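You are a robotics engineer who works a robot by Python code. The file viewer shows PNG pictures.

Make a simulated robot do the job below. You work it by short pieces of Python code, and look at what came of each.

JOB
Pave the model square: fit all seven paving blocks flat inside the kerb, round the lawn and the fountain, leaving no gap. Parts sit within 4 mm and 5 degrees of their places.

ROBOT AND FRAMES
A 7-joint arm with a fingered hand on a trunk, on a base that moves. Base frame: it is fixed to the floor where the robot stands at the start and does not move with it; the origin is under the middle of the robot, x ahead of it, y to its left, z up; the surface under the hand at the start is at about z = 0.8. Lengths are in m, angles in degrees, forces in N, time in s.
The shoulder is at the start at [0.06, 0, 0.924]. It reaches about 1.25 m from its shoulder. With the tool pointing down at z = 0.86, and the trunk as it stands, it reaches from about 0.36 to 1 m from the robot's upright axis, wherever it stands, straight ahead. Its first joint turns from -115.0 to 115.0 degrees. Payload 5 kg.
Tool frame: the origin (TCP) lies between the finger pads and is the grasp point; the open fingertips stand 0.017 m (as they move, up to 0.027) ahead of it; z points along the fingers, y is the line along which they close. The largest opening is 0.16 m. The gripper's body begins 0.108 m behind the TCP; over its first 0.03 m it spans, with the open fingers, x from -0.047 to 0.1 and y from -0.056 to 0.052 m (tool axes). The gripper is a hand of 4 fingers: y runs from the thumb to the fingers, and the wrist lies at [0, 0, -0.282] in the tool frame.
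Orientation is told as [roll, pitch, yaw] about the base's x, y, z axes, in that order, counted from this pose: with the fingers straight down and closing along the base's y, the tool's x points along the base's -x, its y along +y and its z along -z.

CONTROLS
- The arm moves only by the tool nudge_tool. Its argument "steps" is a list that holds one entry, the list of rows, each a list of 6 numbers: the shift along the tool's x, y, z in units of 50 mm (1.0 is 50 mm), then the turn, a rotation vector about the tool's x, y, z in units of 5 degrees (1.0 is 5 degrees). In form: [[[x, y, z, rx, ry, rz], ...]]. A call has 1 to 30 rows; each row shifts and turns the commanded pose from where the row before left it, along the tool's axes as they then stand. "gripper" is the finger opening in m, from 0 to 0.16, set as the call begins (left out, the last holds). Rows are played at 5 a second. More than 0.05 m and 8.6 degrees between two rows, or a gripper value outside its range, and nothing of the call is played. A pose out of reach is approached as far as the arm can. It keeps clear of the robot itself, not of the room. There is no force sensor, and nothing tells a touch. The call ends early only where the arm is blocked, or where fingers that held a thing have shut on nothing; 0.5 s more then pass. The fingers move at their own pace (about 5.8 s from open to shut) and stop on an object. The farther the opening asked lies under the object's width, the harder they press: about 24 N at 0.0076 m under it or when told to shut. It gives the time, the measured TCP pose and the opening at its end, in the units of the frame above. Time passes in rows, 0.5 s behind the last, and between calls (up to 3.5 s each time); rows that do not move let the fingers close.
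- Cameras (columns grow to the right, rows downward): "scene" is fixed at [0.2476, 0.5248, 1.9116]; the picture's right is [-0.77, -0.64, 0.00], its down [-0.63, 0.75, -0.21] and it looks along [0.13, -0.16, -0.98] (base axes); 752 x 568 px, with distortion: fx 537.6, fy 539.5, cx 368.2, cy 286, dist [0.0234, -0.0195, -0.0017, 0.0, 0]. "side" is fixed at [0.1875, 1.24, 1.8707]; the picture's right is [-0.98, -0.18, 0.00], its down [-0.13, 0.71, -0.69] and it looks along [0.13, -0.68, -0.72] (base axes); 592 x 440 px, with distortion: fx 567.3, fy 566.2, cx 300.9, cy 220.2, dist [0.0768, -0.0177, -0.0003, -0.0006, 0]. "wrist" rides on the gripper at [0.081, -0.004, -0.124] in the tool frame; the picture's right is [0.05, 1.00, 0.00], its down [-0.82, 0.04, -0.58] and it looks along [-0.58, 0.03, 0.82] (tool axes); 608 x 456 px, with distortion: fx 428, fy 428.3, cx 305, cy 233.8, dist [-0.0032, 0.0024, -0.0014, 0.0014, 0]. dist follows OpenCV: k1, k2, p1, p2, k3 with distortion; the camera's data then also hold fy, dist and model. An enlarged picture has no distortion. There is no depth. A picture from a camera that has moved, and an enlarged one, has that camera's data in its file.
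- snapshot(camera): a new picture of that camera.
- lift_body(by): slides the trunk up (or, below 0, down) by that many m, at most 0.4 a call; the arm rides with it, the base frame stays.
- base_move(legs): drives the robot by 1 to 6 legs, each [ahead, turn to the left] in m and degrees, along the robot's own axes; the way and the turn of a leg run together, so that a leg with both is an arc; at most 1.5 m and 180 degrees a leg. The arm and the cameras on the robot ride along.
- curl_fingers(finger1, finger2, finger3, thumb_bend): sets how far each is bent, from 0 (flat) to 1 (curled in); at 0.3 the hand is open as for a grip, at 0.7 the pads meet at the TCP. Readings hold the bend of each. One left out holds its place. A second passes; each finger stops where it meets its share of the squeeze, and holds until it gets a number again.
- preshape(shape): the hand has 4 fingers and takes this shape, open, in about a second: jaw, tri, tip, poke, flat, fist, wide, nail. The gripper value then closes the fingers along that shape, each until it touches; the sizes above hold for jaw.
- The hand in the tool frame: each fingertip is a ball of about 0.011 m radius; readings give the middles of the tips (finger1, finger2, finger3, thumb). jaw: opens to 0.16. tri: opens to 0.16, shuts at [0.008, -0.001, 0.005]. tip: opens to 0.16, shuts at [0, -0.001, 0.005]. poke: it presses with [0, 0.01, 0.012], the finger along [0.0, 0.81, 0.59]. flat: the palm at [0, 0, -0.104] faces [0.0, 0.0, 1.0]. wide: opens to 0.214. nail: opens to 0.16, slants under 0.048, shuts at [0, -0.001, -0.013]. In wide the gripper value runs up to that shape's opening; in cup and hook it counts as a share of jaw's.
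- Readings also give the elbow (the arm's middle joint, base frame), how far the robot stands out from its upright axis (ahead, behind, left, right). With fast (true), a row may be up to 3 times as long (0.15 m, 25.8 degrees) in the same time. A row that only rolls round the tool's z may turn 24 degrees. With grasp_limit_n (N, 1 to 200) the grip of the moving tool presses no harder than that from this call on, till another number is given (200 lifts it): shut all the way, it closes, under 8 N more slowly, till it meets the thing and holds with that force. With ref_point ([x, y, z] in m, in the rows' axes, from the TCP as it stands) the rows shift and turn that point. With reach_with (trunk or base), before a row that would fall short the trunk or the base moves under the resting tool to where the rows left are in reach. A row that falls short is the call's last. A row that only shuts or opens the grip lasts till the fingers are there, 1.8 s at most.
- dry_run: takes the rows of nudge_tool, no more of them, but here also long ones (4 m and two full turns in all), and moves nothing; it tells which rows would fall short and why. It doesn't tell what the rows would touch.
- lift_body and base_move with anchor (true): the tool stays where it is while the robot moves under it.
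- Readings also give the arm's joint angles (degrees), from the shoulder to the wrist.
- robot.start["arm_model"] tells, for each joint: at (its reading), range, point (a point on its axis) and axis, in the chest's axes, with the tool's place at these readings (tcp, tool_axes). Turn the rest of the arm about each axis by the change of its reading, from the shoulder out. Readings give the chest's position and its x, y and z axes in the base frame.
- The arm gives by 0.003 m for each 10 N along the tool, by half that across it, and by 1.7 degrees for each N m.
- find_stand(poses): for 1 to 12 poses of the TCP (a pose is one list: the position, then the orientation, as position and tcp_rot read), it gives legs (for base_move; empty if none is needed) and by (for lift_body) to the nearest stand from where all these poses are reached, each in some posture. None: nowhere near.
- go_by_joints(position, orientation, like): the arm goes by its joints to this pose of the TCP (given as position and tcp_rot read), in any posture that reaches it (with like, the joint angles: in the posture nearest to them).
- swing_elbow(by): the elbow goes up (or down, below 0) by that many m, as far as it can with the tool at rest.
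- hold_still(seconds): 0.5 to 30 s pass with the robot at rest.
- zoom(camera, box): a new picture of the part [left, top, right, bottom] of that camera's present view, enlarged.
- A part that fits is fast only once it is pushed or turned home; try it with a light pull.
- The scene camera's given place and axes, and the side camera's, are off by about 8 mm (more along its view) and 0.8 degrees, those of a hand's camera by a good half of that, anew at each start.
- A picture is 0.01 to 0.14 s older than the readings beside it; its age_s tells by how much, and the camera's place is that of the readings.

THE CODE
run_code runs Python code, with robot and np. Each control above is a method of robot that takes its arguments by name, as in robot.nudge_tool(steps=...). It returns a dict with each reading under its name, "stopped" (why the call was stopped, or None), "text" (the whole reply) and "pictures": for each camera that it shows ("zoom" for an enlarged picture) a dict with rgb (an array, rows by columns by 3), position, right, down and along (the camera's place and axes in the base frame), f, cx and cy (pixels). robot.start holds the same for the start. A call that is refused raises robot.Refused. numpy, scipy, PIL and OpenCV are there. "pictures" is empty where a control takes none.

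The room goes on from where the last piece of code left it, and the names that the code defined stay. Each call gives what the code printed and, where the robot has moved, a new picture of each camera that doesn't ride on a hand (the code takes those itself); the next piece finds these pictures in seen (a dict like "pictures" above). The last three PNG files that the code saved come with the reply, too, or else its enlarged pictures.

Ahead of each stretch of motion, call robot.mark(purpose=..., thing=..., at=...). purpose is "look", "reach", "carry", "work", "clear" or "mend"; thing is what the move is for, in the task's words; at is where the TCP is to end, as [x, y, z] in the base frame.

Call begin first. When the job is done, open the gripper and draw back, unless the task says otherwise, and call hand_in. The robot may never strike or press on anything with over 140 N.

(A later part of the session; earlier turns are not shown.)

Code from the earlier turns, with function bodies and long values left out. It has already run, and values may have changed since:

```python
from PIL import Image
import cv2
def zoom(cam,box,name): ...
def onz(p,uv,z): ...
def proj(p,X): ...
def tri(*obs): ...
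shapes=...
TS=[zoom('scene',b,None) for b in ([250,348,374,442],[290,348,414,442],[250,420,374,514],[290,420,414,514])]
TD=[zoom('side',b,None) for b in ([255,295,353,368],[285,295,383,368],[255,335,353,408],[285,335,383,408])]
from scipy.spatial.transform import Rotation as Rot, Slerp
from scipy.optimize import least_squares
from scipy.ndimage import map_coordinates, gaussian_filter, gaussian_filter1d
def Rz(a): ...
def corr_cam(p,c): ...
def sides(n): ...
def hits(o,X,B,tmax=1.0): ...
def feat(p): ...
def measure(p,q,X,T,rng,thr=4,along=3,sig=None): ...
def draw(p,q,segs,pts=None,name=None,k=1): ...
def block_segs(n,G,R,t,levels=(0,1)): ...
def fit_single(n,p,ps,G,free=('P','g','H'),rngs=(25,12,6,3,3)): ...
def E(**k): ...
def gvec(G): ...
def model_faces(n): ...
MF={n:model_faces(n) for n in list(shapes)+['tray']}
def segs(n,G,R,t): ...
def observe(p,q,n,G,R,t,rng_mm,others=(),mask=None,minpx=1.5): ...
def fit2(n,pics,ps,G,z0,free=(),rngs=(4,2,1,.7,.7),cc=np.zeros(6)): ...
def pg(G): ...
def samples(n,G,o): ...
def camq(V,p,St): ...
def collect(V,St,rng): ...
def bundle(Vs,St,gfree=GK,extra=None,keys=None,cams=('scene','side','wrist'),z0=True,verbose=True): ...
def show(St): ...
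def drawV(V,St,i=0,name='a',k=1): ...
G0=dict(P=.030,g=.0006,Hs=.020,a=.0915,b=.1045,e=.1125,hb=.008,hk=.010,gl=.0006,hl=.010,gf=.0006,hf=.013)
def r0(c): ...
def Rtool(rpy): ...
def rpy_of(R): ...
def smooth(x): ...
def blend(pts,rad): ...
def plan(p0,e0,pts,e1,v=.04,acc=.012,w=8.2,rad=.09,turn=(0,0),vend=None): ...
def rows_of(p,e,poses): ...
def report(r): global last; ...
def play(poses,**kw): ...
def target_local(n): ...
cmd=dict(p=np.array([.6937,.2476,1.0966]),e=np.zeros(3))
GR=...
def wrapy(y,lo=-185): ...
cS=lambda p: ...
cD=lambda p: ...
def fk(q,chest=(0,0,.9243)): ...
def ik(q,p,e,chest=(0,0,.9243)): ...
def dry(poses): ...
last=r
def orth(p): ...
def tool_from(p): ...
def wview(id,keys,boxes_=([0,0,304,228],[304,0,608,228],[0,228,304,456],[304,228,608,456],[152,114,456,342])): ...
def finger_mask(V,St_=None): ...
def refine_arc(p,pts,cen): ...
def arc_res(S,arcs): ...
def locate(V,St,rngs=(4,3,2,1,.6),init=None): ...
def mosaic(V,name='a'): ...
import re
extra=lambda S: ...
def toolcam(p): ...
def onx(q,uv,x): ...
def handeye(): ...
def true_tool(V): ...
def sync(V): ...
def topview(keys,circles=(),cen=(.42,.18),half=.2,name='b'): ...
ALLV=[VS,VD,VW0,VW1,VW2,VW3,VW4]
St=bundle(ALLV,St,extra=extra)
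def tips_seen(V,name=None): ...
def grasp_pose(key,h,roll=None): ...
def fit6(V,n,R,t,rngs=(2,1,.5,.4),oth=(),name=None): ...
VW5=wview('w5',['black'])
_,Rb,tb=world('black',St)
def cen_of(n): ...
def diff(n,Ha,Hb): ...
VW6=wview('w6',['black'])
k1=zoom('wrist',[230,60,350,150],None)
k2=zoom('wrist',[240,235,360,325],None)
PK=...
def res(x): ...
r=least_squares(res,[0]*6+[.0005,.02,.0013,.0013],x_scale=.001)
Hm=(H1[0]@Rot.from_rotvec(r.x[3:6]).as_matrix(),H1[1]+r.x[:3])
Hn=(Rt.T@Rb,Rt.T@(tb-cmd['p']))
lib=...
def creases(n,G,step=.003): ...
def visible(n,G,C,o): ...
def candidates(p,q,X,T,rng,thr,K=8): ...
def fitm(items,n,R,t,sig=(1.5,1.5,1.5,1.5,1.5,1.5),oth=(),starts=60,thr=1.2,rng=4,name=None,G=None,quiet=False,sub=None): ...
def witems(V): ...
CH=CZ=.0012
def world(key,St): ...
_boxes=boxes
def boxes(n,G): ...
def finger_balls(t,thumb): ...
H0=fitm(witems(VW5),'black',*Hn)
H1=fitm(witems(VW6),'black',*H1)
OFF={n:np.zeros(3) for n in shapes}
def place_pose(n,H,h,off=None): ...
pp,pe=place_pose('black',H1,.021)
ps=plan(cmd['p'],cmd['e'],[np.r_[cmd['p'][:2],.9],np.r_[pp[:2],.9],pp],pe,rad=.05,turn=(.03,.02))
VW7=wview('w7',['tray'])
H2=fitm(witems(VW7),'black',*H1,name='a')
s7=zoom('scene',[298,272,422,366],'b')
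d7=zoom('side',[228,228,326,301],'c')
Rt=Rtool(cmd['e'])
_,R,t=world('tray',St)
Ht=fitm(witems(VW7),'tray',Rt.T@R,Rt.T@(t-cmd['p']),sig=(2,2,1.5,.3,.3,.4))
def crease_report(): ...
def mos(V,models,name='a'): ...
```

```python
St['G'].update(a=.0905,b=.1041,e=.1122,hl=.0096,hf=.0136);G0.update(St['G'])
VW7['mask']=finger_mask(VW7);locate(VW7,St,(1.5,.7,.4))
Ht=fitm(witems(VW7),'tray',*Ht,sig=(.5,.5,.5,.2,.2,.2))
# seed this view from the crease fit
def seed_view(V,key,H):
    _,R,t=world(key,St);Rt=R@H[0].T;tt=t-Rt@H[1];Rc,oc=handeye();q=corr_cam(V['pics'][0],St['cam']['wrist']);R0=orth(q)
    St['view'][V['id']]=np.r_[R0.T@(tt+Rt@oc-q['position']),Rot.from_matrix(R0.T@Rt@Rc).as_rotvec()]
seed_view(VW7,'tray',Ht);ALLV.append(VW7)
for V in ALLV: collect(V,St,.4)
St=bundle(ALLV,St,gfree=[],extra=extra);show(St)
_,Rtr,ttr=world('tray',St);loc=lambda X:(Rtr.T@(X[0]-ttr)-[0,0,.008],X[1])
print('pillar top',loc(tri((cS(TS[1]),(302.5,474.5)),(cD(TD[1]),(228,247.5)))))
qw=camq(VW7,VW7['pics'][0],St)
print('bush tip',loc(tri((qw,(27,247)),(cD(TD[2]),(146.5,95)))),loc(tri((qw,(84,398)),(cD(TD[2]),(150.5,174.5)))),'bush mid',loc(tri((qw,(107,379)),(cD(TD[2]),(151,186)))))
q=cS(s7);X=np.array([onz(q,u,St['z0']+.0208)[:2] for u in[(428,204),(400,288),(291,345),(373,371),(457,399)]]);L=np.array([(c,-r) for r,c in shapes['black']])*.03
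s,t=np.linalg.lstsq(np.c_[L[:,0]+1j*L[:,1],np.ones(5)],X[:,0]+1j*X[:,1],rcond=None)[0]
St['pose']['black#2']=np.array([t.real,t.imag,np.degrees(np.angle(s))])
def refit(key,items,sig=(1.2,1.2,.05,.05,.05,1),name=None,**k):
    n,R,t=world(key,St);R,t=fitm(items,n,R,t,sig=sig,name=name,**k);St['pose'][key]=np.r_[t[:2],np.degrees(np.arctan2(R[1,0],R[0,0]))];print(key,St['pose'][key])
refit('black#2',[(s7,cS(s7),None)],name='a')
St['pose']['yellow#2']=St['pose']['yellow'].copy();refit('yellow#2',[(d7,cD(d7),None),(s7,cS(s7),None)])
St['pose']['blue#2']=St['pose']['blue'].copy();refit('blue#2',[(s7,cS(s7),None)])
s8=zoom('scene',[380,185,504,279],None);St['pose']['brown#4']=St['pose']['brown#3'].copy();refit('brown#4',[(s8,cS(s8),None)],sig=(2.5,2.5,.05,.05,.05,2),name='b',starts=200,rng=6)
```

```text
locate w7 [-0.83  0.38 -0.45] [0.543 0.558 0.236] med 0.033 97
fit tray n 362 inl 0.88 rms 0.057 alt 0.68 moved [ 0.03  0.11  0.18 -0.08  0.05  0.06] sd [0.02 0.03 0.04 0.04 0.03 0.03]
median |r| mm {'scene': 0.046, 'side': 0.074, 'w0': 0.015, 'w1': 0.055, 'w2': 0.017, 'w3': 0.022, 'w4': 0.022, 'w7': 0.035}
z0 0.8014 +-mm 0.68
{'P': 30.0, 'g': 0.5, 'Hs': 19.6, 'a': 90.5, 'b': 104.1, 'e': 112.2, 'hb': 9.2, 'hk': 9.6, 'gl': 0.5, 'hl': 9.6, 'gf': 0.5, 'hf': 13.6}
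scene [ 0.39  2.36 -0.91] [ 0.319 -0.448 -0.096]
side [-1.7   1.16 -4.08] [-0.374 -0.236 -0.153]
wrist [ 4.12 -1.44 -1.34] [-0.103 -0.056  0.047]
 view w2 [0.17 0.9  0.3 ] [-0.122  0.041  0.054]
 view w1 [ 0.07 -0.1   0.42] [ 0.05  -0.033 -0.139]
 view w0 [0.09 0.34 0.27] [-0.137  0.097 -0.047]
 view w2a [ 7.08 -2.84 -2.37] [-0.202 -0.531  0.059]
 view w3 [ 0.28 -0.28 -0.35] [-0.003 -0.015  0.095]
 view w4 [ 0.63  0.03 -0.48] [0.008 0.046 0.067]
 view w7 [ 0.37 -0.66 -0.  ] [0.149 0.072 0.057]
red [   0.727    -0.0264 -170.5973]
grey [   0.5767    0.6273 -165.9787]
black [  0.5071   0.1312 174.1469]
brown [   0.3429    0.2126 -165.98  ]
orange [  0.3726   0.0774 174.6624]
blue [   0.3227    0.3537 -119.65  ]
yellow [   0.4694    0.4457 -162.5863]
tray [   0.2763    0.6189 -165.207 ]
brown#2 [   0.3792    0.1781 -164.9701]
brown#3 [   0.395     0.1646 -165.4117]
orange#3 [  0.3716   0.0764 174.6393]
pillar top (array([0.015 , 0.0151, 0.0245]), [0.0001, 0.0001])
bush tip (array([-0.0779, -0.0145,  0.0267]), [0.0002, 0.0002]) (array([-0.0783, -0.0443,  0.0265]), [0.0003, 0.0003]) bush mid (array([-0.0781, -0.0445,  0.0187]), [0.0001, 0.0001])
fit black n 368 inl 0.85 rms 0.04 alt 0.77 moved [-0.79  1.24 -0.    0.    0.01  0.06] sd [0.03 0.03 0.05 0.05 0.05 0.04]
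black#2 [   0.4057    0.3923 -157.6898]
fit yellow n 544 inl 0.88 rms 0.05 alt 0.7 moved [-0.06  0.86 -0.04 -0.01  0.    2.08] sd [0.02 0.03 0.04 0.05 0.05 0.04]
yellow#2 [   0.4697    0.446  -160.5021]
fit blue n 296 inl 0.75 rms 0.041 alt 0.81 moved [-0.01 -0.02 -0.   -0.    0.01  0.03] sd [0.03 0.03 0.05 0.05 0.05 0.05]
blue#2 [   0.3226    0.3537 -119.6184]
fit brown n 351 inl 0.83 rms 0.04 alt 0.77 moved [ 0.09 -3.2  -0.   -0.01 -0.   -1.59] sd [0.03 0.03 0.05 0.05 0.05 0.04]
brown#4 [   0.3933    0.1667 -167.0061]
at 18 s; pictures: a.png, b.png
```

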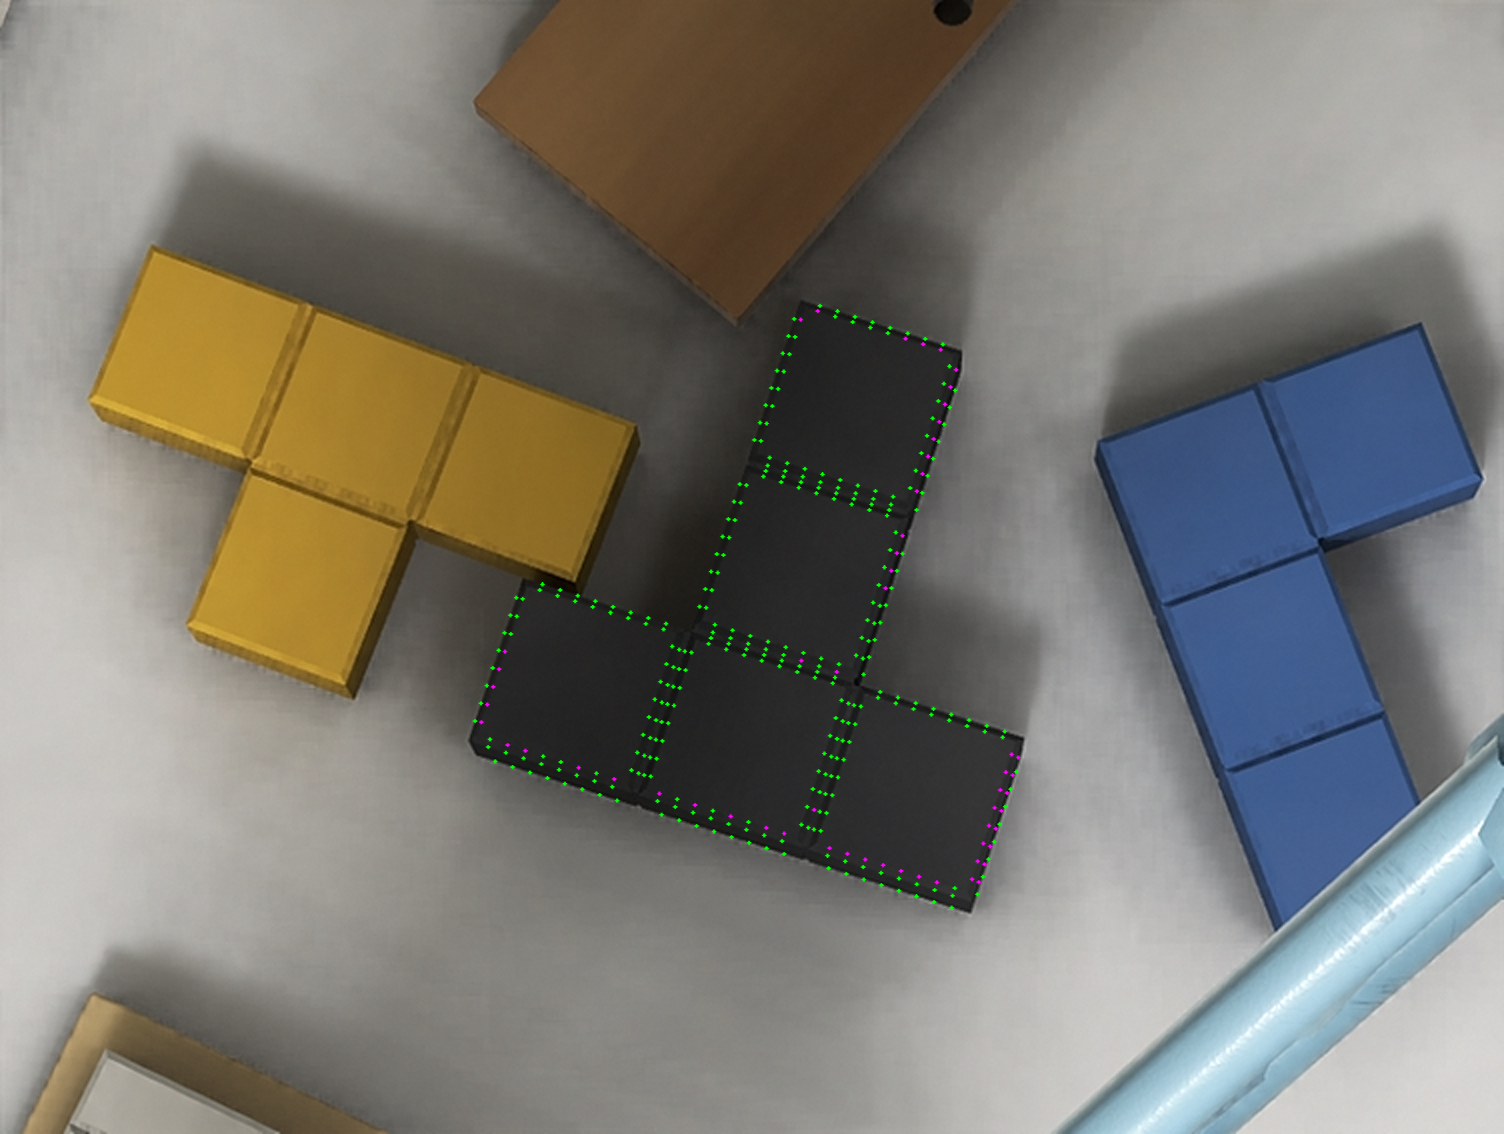

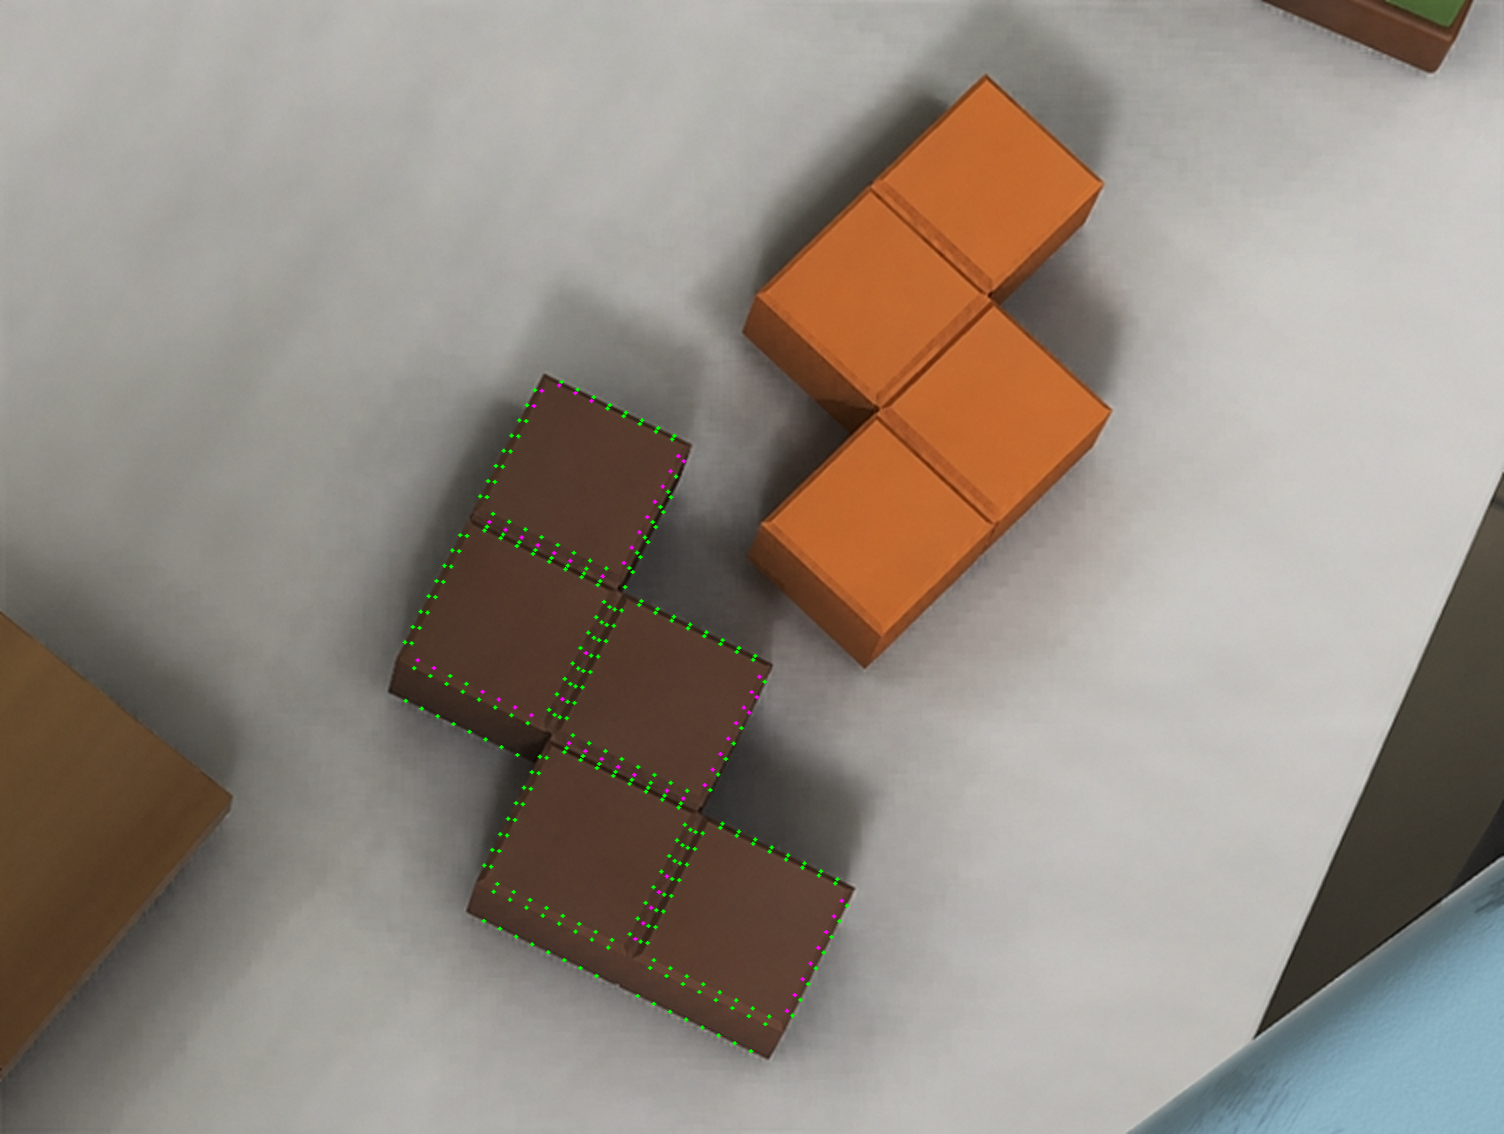

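```python
sync(VW7)
GR['black']=((1,1),180,3,'jaw')
gp,ge=grasp_pose('black#2',.0138);print(gp,ge)
robot.mark(purpose='mend',thing='black paving block',at=gp.tolist())
hov=gp+[0,0,.045]
ps=plan(cmd['p'],cmd['e'],[np.r_[cmd['p'][:2],.9],np.r_[hov[:2],.9],hov],ge,rad=.04,turn=(.02,.005))
dry(ps+[(gp,ge)]);play(ps,gripper=.16,grasp_limit_n=24)
report(robot.preshape(shape='jaw'))
def look(key,id,name='a',sig=(2,2,1.5,.25,.25,.5),oth=()):
    V=wview(id,[key]);n,R,t=world(key,St);Rt=Rtool(cmd['e'])
    H=fitm(witems(V),n,Rt.T@R,Rt.T@(t-cmd['p']),sig=sig,name=name,starts=120,oth=oth);V['inl']=(abs(fitm.last[1])<2*fitm.last[5]).mean()
    return V,H
def sync_to(key,H):
    _,R,t=world(key,St);Rt=R@H[0].T;tt=t-Rt@H[1];e=rpy_of(Rt);e[2]=cmd['e'][2]+(e[2]-cmd['e'][2]+180)%360-180
    print('seen tool',tt,e.round(2),'minus cmd',((tt-cmd['p'])*1000).round(2),(e-cmd['e']).round(2));cmd['p'],cmd['e']=tt,e
V,H=look('black#2','w8')
```

```text
seen tool [0.25   0.6579 0.8506] [  1.56  -0.01 102.3 ] minus cmd [ 1.76  0.17 -0.69] [-0.03  0.23 -0.29]
[0.3662 0.4096 0.8202] [ 0.9291  0.     22.3102]
every row is in reach
rows 15 t 21.5 stopped None pos [0.366, 0.411, 0.8646] rot [1.1, -0.3, 22.5] | minus cmd mm [-0.2  1.4 -0.6] [ 0.17 -0.3   0.19] width 0.1595
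  tips [[0.0297, 0.0904, 0.006], [0.0002, 0.091, 0.0062], [-0.0294, 0.1243, -0.0146], [0.0002, -0.0941, 0.0043]] bend [0.3, 0.3, 0.02, 0.29] joints [-14.8, 14.7, 12.6, 113.8, -3.1, 51.1, -63.6] chest [-0.0767, -0.0136, 0.9237]
t 22.4 stopped None pos [0.3662, 0.4108, 0.8648] rot [1.1, -0.4, 22.6] | minus cmd mm [ 0.   1.2 -0.4] [ 0.17 -0.4   0.29] width 0.1596
  tips [[0.0297, 0.0904, 0.006], [0.0002, 0.091, 0.0062], [-0.0303, 0.0909, 0.0062], [0.0002, -0.0941, 0.0043]] bend [0.3, 0.3, 0.29, 0.26] joints [-14.8, 14.7, 12.6, 113.8, -3.1, 51.1, -63.5] chest [-0.0766, -0.0137, 0.9237]
tool by camera [0.3653 0.4107 0.865 ] [ 0.98 -0.4  22.73] minus cmd [-0.83  1.12 -0.22] [ 0.05 -0.4   0.42]
fit black n 614 inl 0.86 rms 0.03 alt 0.69 moved [ 0.91  1.    0.39  0.09 -0.32 -0.33] sd [0.05 0.02 0.07 0.08 0.08 0.03]
at 22 s; pictures: scene, side, w.png, a.png
```

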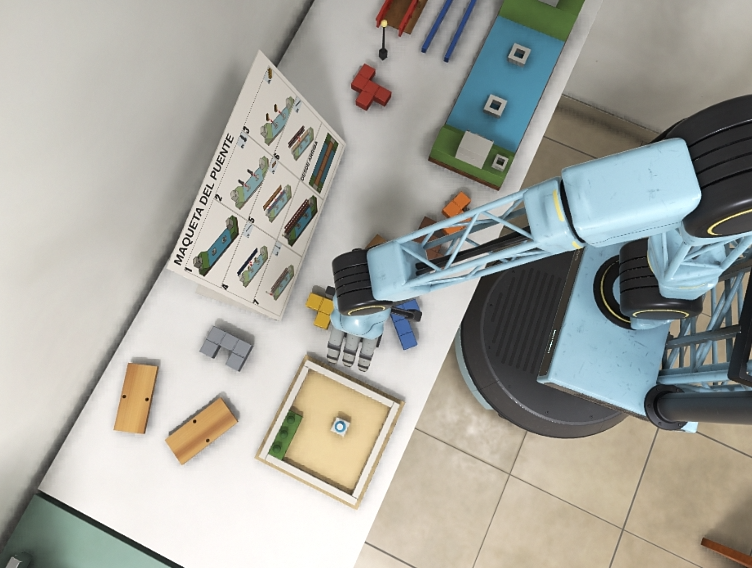

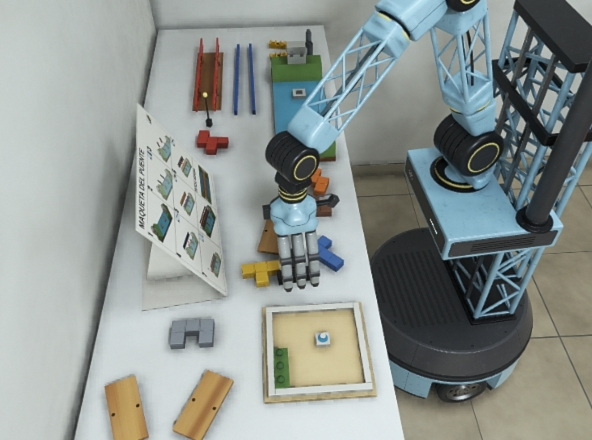

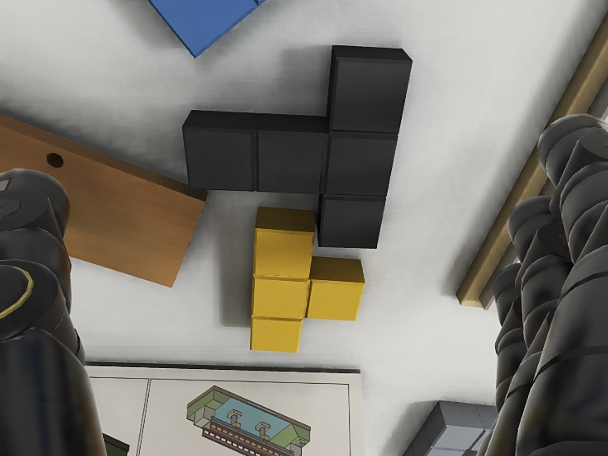

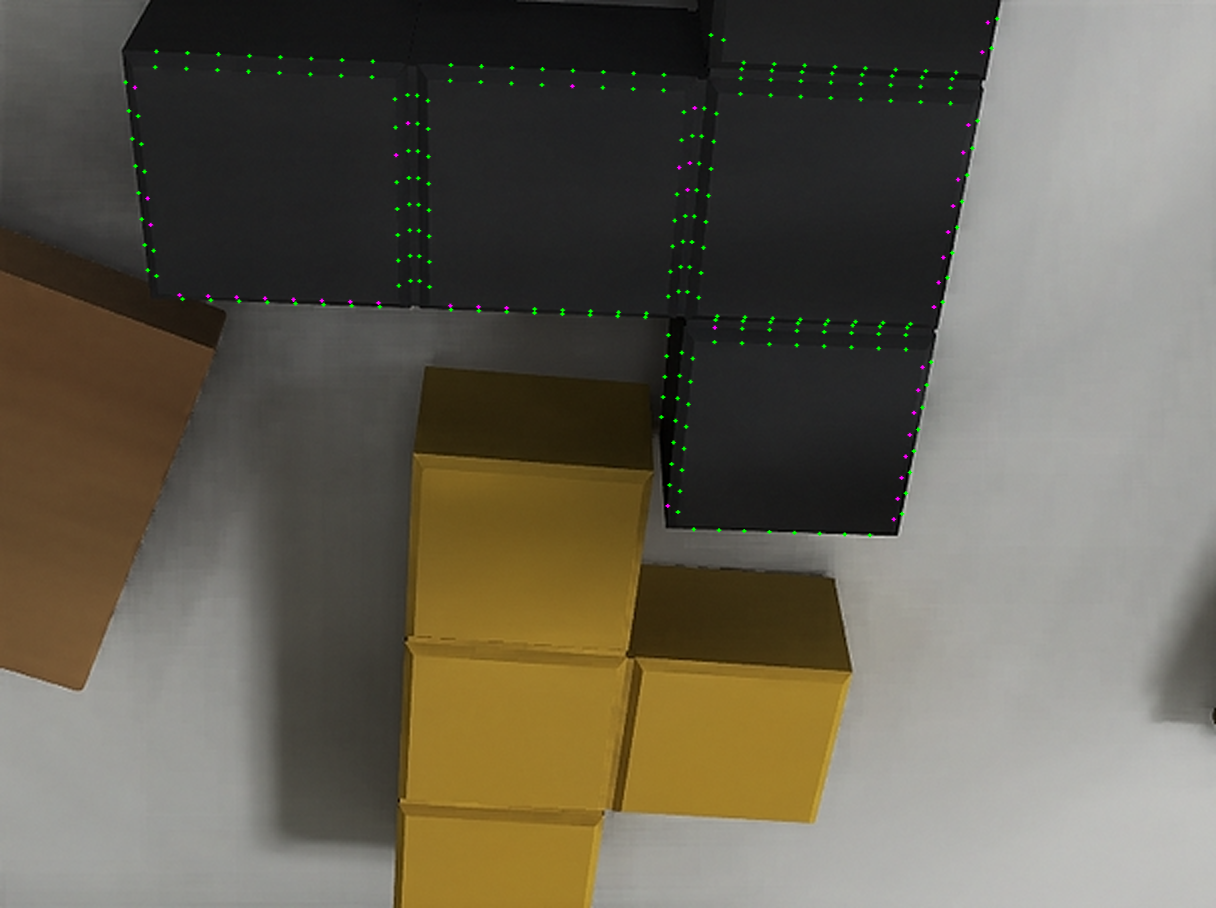

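```python
def pick(key,h,width,pre=None,v=.015,acc=.006,roll=None,name='a',**kw):
    n,Rb,tb=world(key,St);gp,ge=grasp_pose(key,h,roll)
    play(plan(cmd['p'],cmd['e'],[np.r_[gp[:2],cmd['p'][2]-.015],gp],ge,v=v,acc=acc,turn=(0,.015),rad=.008),**({} if pre is None else dict(gripper=pre)))
    assert abs(last['position'][2]-gp[2])<.0035
    V=wview('x',[key]);Rt=Rtool(cmd['e']);Hn=(Rt.T@Rb,Rt.T@(tb-cmd['p']))
    H0=fitm(witems(V),n,*Hn,sig=(1,1,1,.3,.3,.5));diff(n,Hn,H0)
    assert (abs(fitm.last[1])<2*fitm.last[5]).mean()>.6
    play([(cmd['p'],cmd['e'])],gripper=width,**kw)
    V=wview('x',[key]);H1=fitm(witems(V),n,*H0,name=name,sig=(1.2,1.2,.7,.7,.7,1.2));diff(n,H0,H1)
    print('  tips in block frame',[(H1[0].T@(t-H1[1])*1000).round(1).tolist() for t in V['tips']])
    return H0,H1
sync_to('black#2',H)
H0,H1=pick('black#2',.0138,.080,pre=.098,v=.006,acc=.004)
```

```text
seen tool [0.3664 0.4106 0.8648] [ 1.02 -0.32 22.64] minus cmd [ 0.23  1.07 -0.4 ] [ 0.09 -0.32  0.33]
rows 9 t 24.6 stopped None pos [0.3654, 0.4117, 0.8194] rot [0.8, 0.3, 22.1] | minus cmd mm [-0.8  2.1 -0.8] [-0.13  0.3  -0.21] width 0.0969
  tips [[0.03, 0.0597, 0.0057], [-0.0002, 0.0589, 0.0064], [-0.0305, 0.059, 0.0076], [-0.0002, -0.0607, 0.0037]] bend [0.46, 0.46, 0.46, 0.46] joints [-15.3, 18.0, 12.3, 115.7, -4.1, 46.5, -62.2] chest [-0.0766, -0.0137, 0.9237]
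tool by camera [0.3644 0.4105 0.8199] [ 0.81  0.22 22.14] minus cmd [-1.76  0.91 -0.33] [-0.12  0.22 -0.17]
fit black n 603 inl 0.91 rms 0.032 alt 0.61 moved [ 0.23  1.06  0.05 -0.1   0.21  0.16] sd [0.04 0.02 0.05 0.06 0.06 0.03]
  shift in tool frame mm [ 0.23 -1.06 -0.07] turn [-0.1  -0.21 -0.16]
rows 1 t 26.1 stopped None pos [0.3654, 0.4118, 0.8194] rot [0.8, 0.3, 22.1] | minus cmd mm [-0.8  2.2 -0.8] [-0.13  0.3  -0.21] width 0.0833
  tips [[0.03, 0.0504, 0.0064], [0.0001, 0.0513, 0.0064], [-0.0297, 0.05, 0.0061], [0.0005, -0.0559, 0.0047]] bend [0.5, 0.5, 0.5, 0.49] joints [-15.2, 18.0, 12.3, 115.7, -4.1, 46.5, -62.2] chest [-0.0766, -0.0136, 0.9237]
tool by camera [0.3643 0.4105 0.8199] [ 0.84  0.22 22.14] minus cmd [-1.89  0.98 -0.32] [-0.08  0.22 -0.17]
fit black n 555 inl 0.92 rms 0.034 alt 0.63 moved [-0.16 -0.28 -0.06  0.11 -0.01  0.32] sd [0.04 0.02 0.05 0.07 0.06 0.03]
  shift in tool frame mm [-0.16  0.28  0.06] turn [ 0.11  0.02 -0.32]
  tips in block frame [[59.5, -82.4, 13.4], [29.6, -83.1, 13.3], [-0.2, -81.5, 13.4], [30.9, 24.1, 13.2]]
at 26 s; pictures: scene, side, w.png, a.png
```

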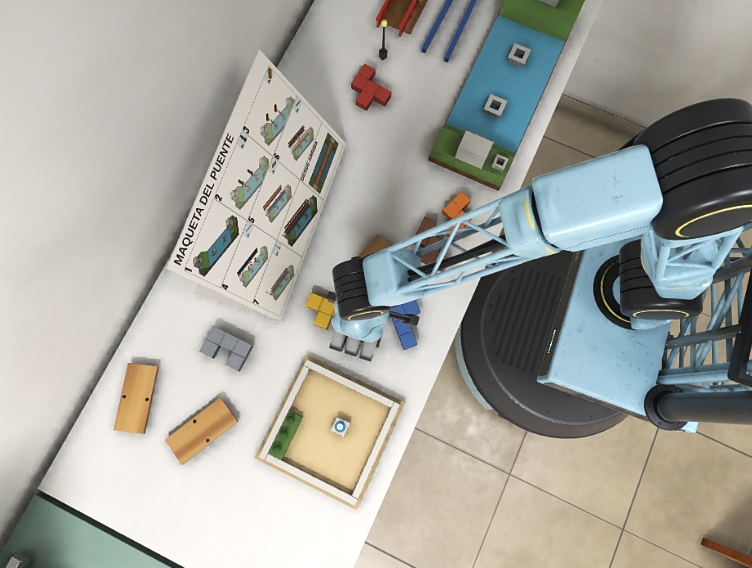

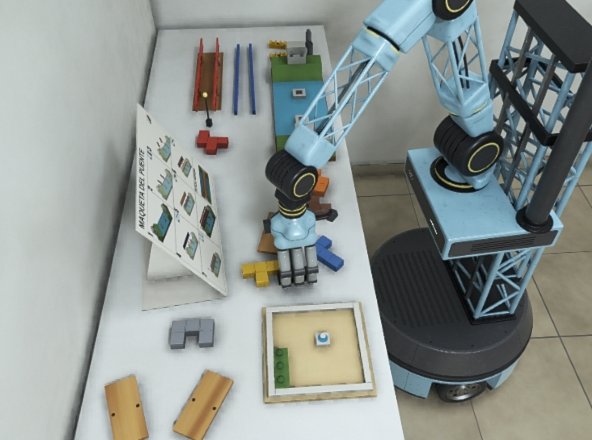

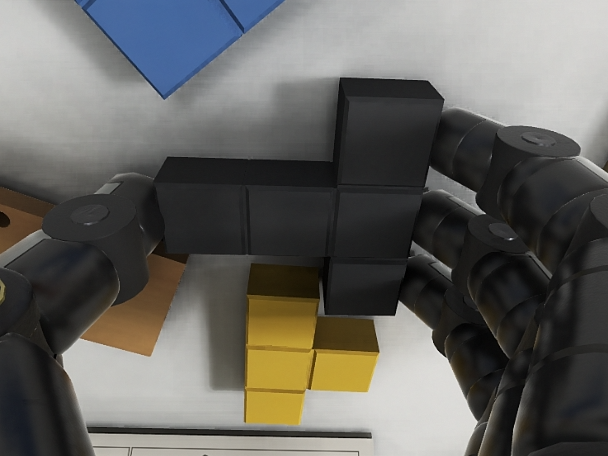

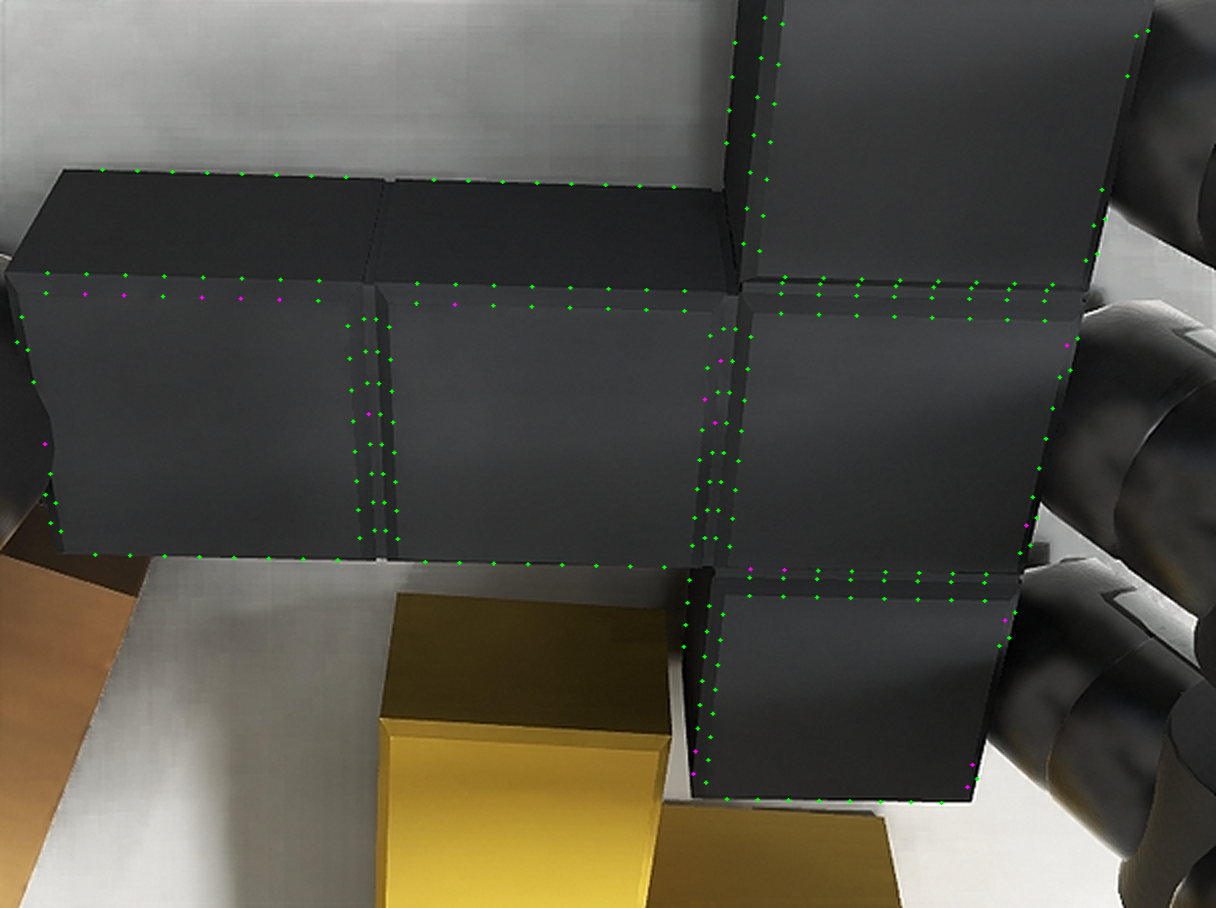

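```python
NAME={n:n+' paving block' for n in shapes};PLACED=[]
def carry(n,H,h,hend,z=.88,via=(),v=.035,turn=(.03,.02),rad=.035,purpose='carry',z1=None):
    pp,pe=place_pose(n,H,h)
    robot.mark(purpose=purpose,thing=NAME[n],at=(pp-[0,0,h-hend]).tolist())
    ps=plan(cmd['p'],cmd['e'],[np.r_[cmd['p'][:2],z],*via,np.r_[pp[:2],z1 or z],pp],pe,v=v,acc=.01,rad=rad,turn=turn)
    t=robot.dry_run(steps=[rows_of(cmd['p'],cmd['e'],ps)])['text'];assert t.startswith('every row'),t
    play(ps)
def check(n,H,name='a'):
    """held block and square in one hand-camera view"""
    V=wview('x',['tray']);H2=fitm(witems(V),n,*H,sig=(.7,.7,1,1,1,.7));inl=(abs(fitm.last[1])<2*fitm.last[5]).mean();diff(n,H,H2)
    Rt=Rtool(cmd['e']);tf=lambda R,t:(Rt.T@R,Rt.T@(t-cmd['p']))
    oth=[(n,*H2)]+[(world(k,St)[0],*tf(*world(k,St)[1:])) for k in PLACED]
    _,Rw,tw=world('tray',St);Ht=fitm(witems(V),'tray',*tf(Rw,tw),sig=(1.5,1.5,1.2,.3,.3,.4),oth=oth,starts=120)
    rel=lambda k:(Ht[0]@Rw.T@world(k,St)[1],Ht[0]@Rw.T@(world(k,St)[2]-tw)+Ht[1])
    mos(V,[('tray',*Ht),(n,*H2)]+[(world(k,St)[0],*rel(k)) for k in PLACED],name)
    tl,k=target_local(n);c=cen_of(n);Rr=Ht[0].T@H2[0];tr=Ht[0].T@(H2[0]@c+H2[1]-Ht[1])-(tl*.03+Rz(k)@c)-[0,0,St['G']['hb']]
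    print('BLOCK vs place: mm',(tr*1000).round(2),'turn',np.degrees(Rot.from_matrix(Rr@Rz(-k)).as_rotvec()).round(2))
    print('  tip (row,col,underside mm)',[(round(2.5-x[1]/.03,2),round(2.5+x[0]/.03,2),round((x[2]-.008-.011)*1000,1)) for x in[(Ht[0].T@(t-Ht[1])).tolist() for t in V['tips']]])
    return V,H2,Ht
sync_to('black#2',H0)
carry('black',H1,.0245,.0215)
V,H2,Ht=check('black',H1)
```

```text
seen tool [0.366  0.4107 0.8201] [ 0.83  0.21 22.15] minus cmd [-0.16  1.11 -0.04] [-0.1   0.21 -0.16]
rows 14 t 29.4 stopped None pos [0.2507, 0.6612, 0.8528] rot [1.1, 0.2, 14.2] | minus cmd mm [0.7 0.9 0.1] [ 0.15  0.   -0.11] width 0.084
  tips [[0.0294, 0.0502, 0.0064], [-0.0006, 0.0508, 0.0065], [-0.0297, 0.05, 0.0061], [-0.0002, -0.0563, 0.0048]] bend [0.5, 0.5, 0.5, 0.48] joints [-26.7, 32.6, 29.1, 91.0, -16.7, 60.0, -24.0] chest [-0.0767, -0.012, 0.9234]
tool by camera [0.2499 0.6618 0.8546] [ 1.14  0.23 14.26] minus cmd [-0.02  1.52  1.9 ] [ 0.2   0.03 -0.05]
fit black n 563 inl 0.91 rms 0.029 alt 0.62 moved [-0.08  0.96 -0.07  0.06  0.42  0.01] sd [0.04 0.02 0.05 0.06 0.06 0.03]
  shift in tool frame mm [-0.09 -0.96  0.06] turn [ 0.05 -0.42 -0.02]
fit tray n 506 inl 0.86 rms 0.069 alt 0.78 moved [ 1.69  1.17  0.04  0.19  0.16 -0.01] sd [0.07 0.03 0.09 0.04 0.05 0.02]
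BLOCK vs place: mm [-1.86 -0.09 24.62] turn [-0.14  0.25  0.02]
  tip (row,col,underside mm) [(5.77, 3.9, 28.5), (5.79, 2.9, 28.2), (5.75, 1.93, 28.4), (2.22, 2.95, 27.8)]
at 29 s; pictures: scene, side, w.png, a.png
```

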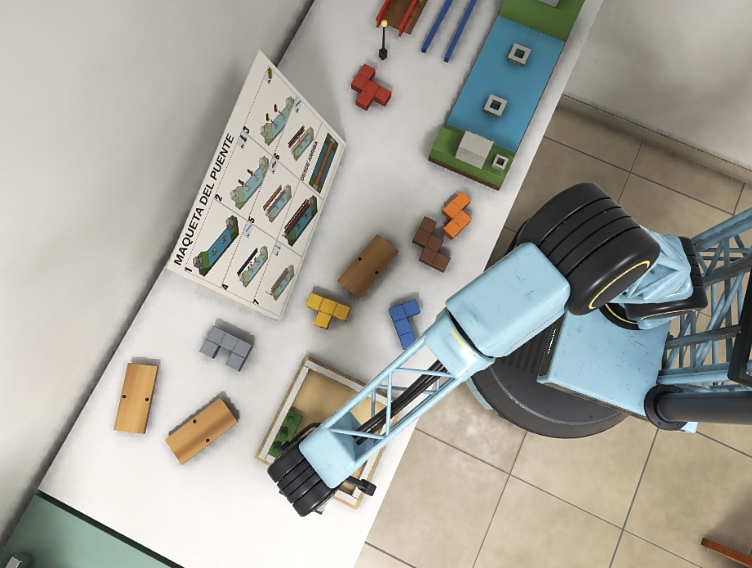

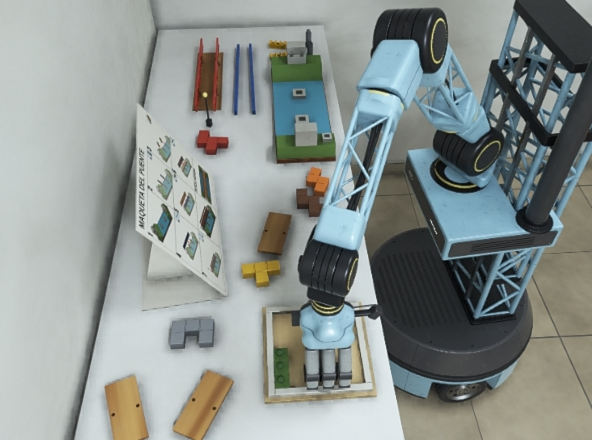

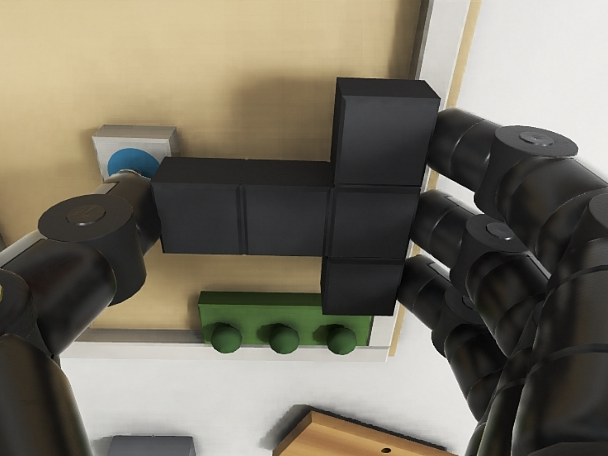

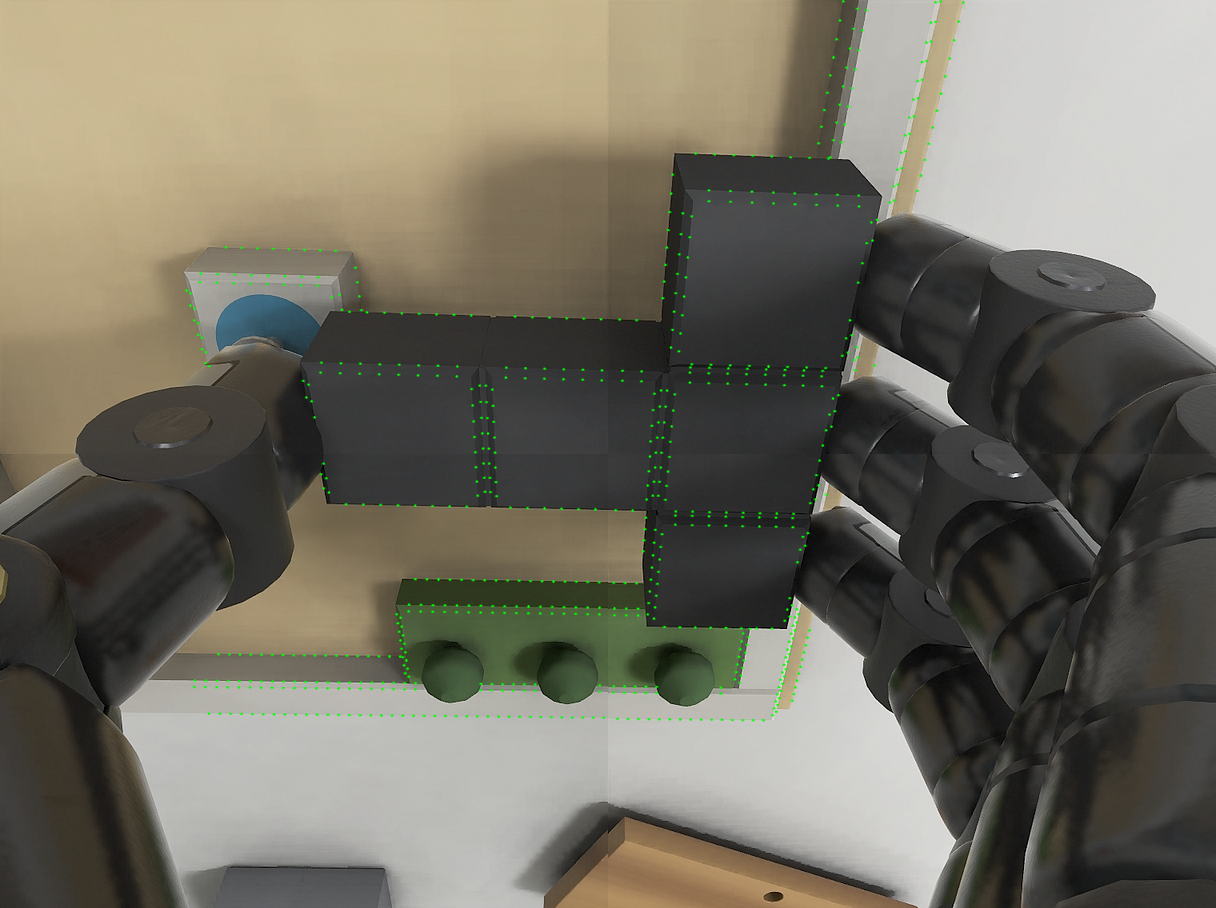

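```python
def lower(n,H,Ht,h,v=.006,keep=(),off=None):
    sync_to('tray',Ht);pp,pe=place_pose(n,H,h,off)
    d=cmd['p'][2]-pp[2]
    pts=[np.r_[pp[:2],cmd['p'][2]-.002],pp] if d>.006 else [pp]
    play(plan(cmd['p'],cmd['e'],pts,pe,v=v,acc=.003,rad=.002,turn=(0,max(0,d-.004))))
lower('black',H2,Ht,.0222)
V,H2,Ht=check('black',H2)
```

```text
seen tool [0.2515 0.6617 0.8528] [ 1.14  0.36 14.32] minus cmd [1.52 1.42 0.16] [0.19 0.16 0.01]
rows 2 t 30.1 stopped None pos [0.2484, 0.6605, 0.8512] rot [1.1, 0.1, 14.3] | minus cmd mm [-1.4 -0.7  0.8] [ 0.1  -0.51  0.  ] width 0.0839
  tips [[0.0294, 0.0502, 0.0064], [-0.0006, 0.0508, 0.0065], [-0.0297, 0.05, 0.0061], [-0.0002, -0.0563, 0.0048]] bend [0.5, 0.5, 0.5, 0.48] joints [-26.8, 32.5, 29.0, 91.4, -16.8, 59.6, -23.9] chest [-0.0767, -0.012, 0.9234]
tool by camera [0.2485 0.6601 0.8528] [ 1.07  0.21 14.34] minus cmd [-1.28 -1.12  2.36] [ 0.07 -0.41  0.04]
fit black n 563 inl 0.92 rms 0.029 alt 0.61 moved [-0.   -0.01  0.01  0.01  0.01 -0.  ] sd [0.04 0.02 0.05 0.06 0.06 0.03]
  shift in tool frame mm [-0.    0.01 -0.01] turn [ 0.01 -0.01  0.  ]
fit tray n 497 inl 0.85 rms 0.069 alt 0.77 moved [-0.06 -0.64 -0.84  0.2  -0.31 -0.05] sd [0.07 0.03 0.1  0.04 0.05 0.02]
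BLOCK vs place: mm [ 0.28  0.76 23.15] turn [-0.19  0.31  0.05]
  tip (row,col,underside mm) [(5.74, 3.98, 27.0), (5.76, 2.98, 26.8), (5.72, 2.01, 27.0), (2.19, 3.02, 26.2)]
at 30 s; pictures: scene, side, w.png, a.png
```

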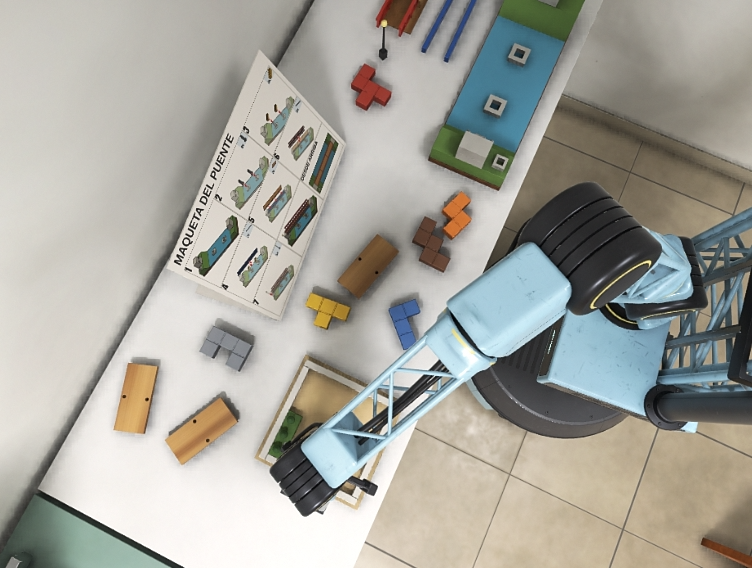

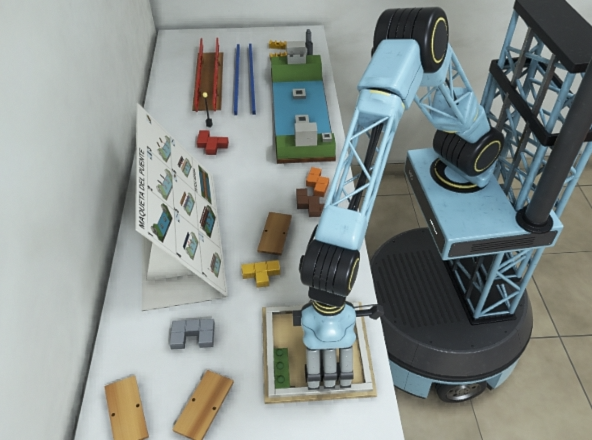

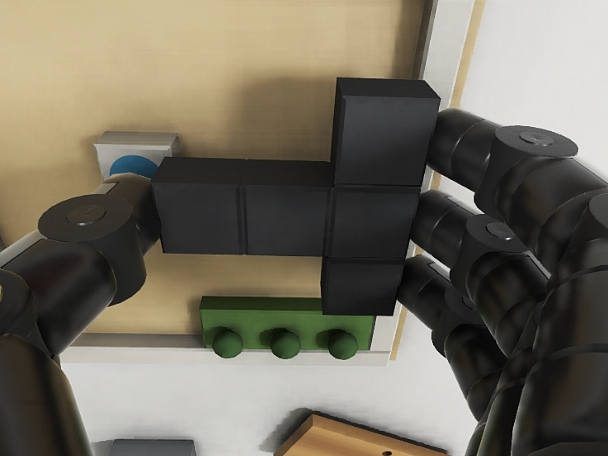

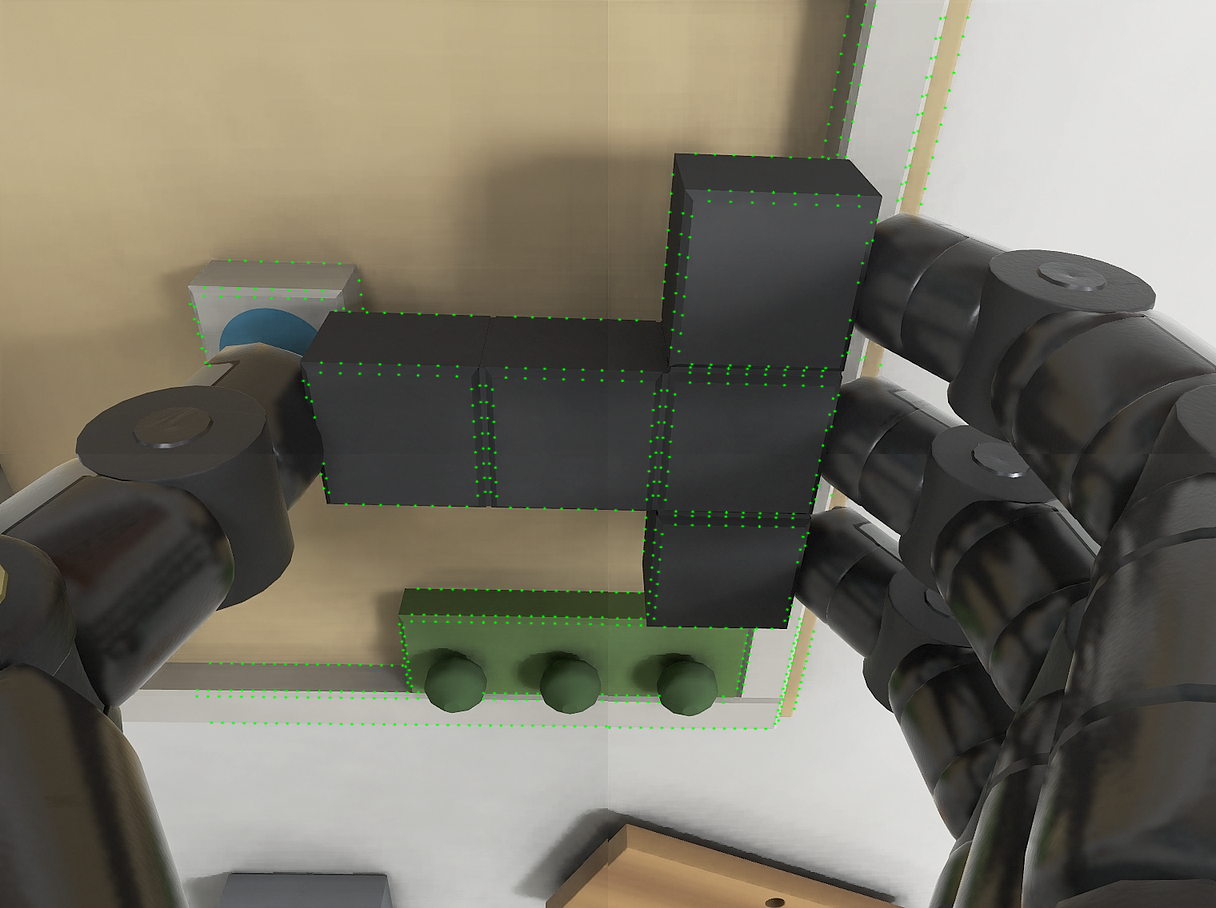

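```python
def offsets(key):
    n,R,t=world(key,St);_,Rw,tw=world('tray',St);tl,k=target_local(n);c=cen_of(n)
    return np.r_[(Rw.T@(R@c+t-tw)-(tl*.03+Rz(k)@c))[:2]*1000,(St['pose'][key][2]-St['pose']['tray'][2]-k+180)%360-180]
def nominal(n):
    _,Rw,tw=world('tray',St);tl,k=target_local(n);return np.r_[(Rw@(tl*.03)+tw)[:2],St['pose']['tray'][2]+k]
def survey(Ht,keys,name='a',sig=(1,1,.6,.5,.5,.8)):
    V=wview('x',['tray']);_,Rw,tw=world('tray',St)
    rel=lambda k:(Ht[0]@Rw.T@world(k,St)[1],Ht[0]@Rw.T@(world(k,St)[2]-tw)+Ht[1])
    oth=lambda ex:[(world(k,St)[0],*rel(k)) for k in PLACED if k!=ex]
    Ht=fitm(witems(V),'tray',*Ht,sig=(.7,.7,.7,.2,.2,.2),oth=oth(None))
    for key in keys:
        n=world(key,St)[0];H=fitm(witems(V),n,*rel(key),sig=sig,oth=oth(key)+[('tray',*Ht)],starts=120)
        tl,k=target_local(n);c=cen_of(n);Rr=Ht[0].T@H[0];tr=Ht[0].T@(H[0]@c+H[1]-Ht[1])-(tl*.03+Rz(k)@c)-[0,0,St['G']['hb']]
        print(key,'vs place: mm',(tr*1000).round(2),'turn',np.degrees(Rot.from_matrix(Rr@Rz(-k)).as_rotvec()).round(2))
        R=Rw@Rr;t=Rw@Ht[0].T@(H[1]-Ht[1])+tw;St['pose'][key]=np.r_[t[:2],np.degrees(np.arctan2(R[1,0],R[0,0]))]
    mos(V,[('tray',*Ht)]+oth(None),name);return Ht
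def release(n,width,Ht):
    robot.mark(purpose='clear',thing=NAME[n],at=cmd['p'].tolist())
    play([(cmd['p'],cmd['e'])],gripper=width)
    St['pose'][n+'@']=nominal(n);PLACED.append(n+'@')
    return survey(Ht,[n+'@'])
Ht=release('black',.099,Ht)
```

```text
rows 1 t 31.6 stopped None pos [0.2479, 0.6607, 0.8507] rot [1.2, 0.3, 14.2] | minus cmd mm [-1.9 -0.5  0.3] [ 0.2  -0.31 -0.1 ] width 0.0988
  tips [[0.03, 0.0597, 0.0052], [0.0001, 0.0607, 0.0062], [-0.0302, 0.059, 0.006], [-0.0004, -0.0646, 0.0044]] bend [0.45, 0.45, 0.46, 0.45] joints [-26.8, 32.6, 29.1, 91.5, -16.7, 59.5, -23.9] chest [-0.0767, -0.012, 0.9234]
tool by camera [0.248  0.6603 0.8524] [ 1.18  0.24 14.31] minus cmd [-1.8  -0.86  1.92] [ 0.18 -0.37  0.01]
fit tray n 761 inl 0.88 rms 0.063 alt 0.77 moved [-0.64  0.37  0.65  0.05 -0.    0.03] sd [0.08 0.04 0.11 0.03 0.05 0.02]
fit black n 628 inl 0.31 rms 0.066 alt 0.99 moved [ 0.18 -0.58  0.35  0.2   0.04 -0.1 ] sd [0.09 0.07 0.13 0.18 0.19 0.06]
black@ vs place: mm [ 0.17 -0.58  0.35] turn [ 0.2   0.04 -0.1 ]
at 32 s; pictures: scene, side, w.png, a.png
```

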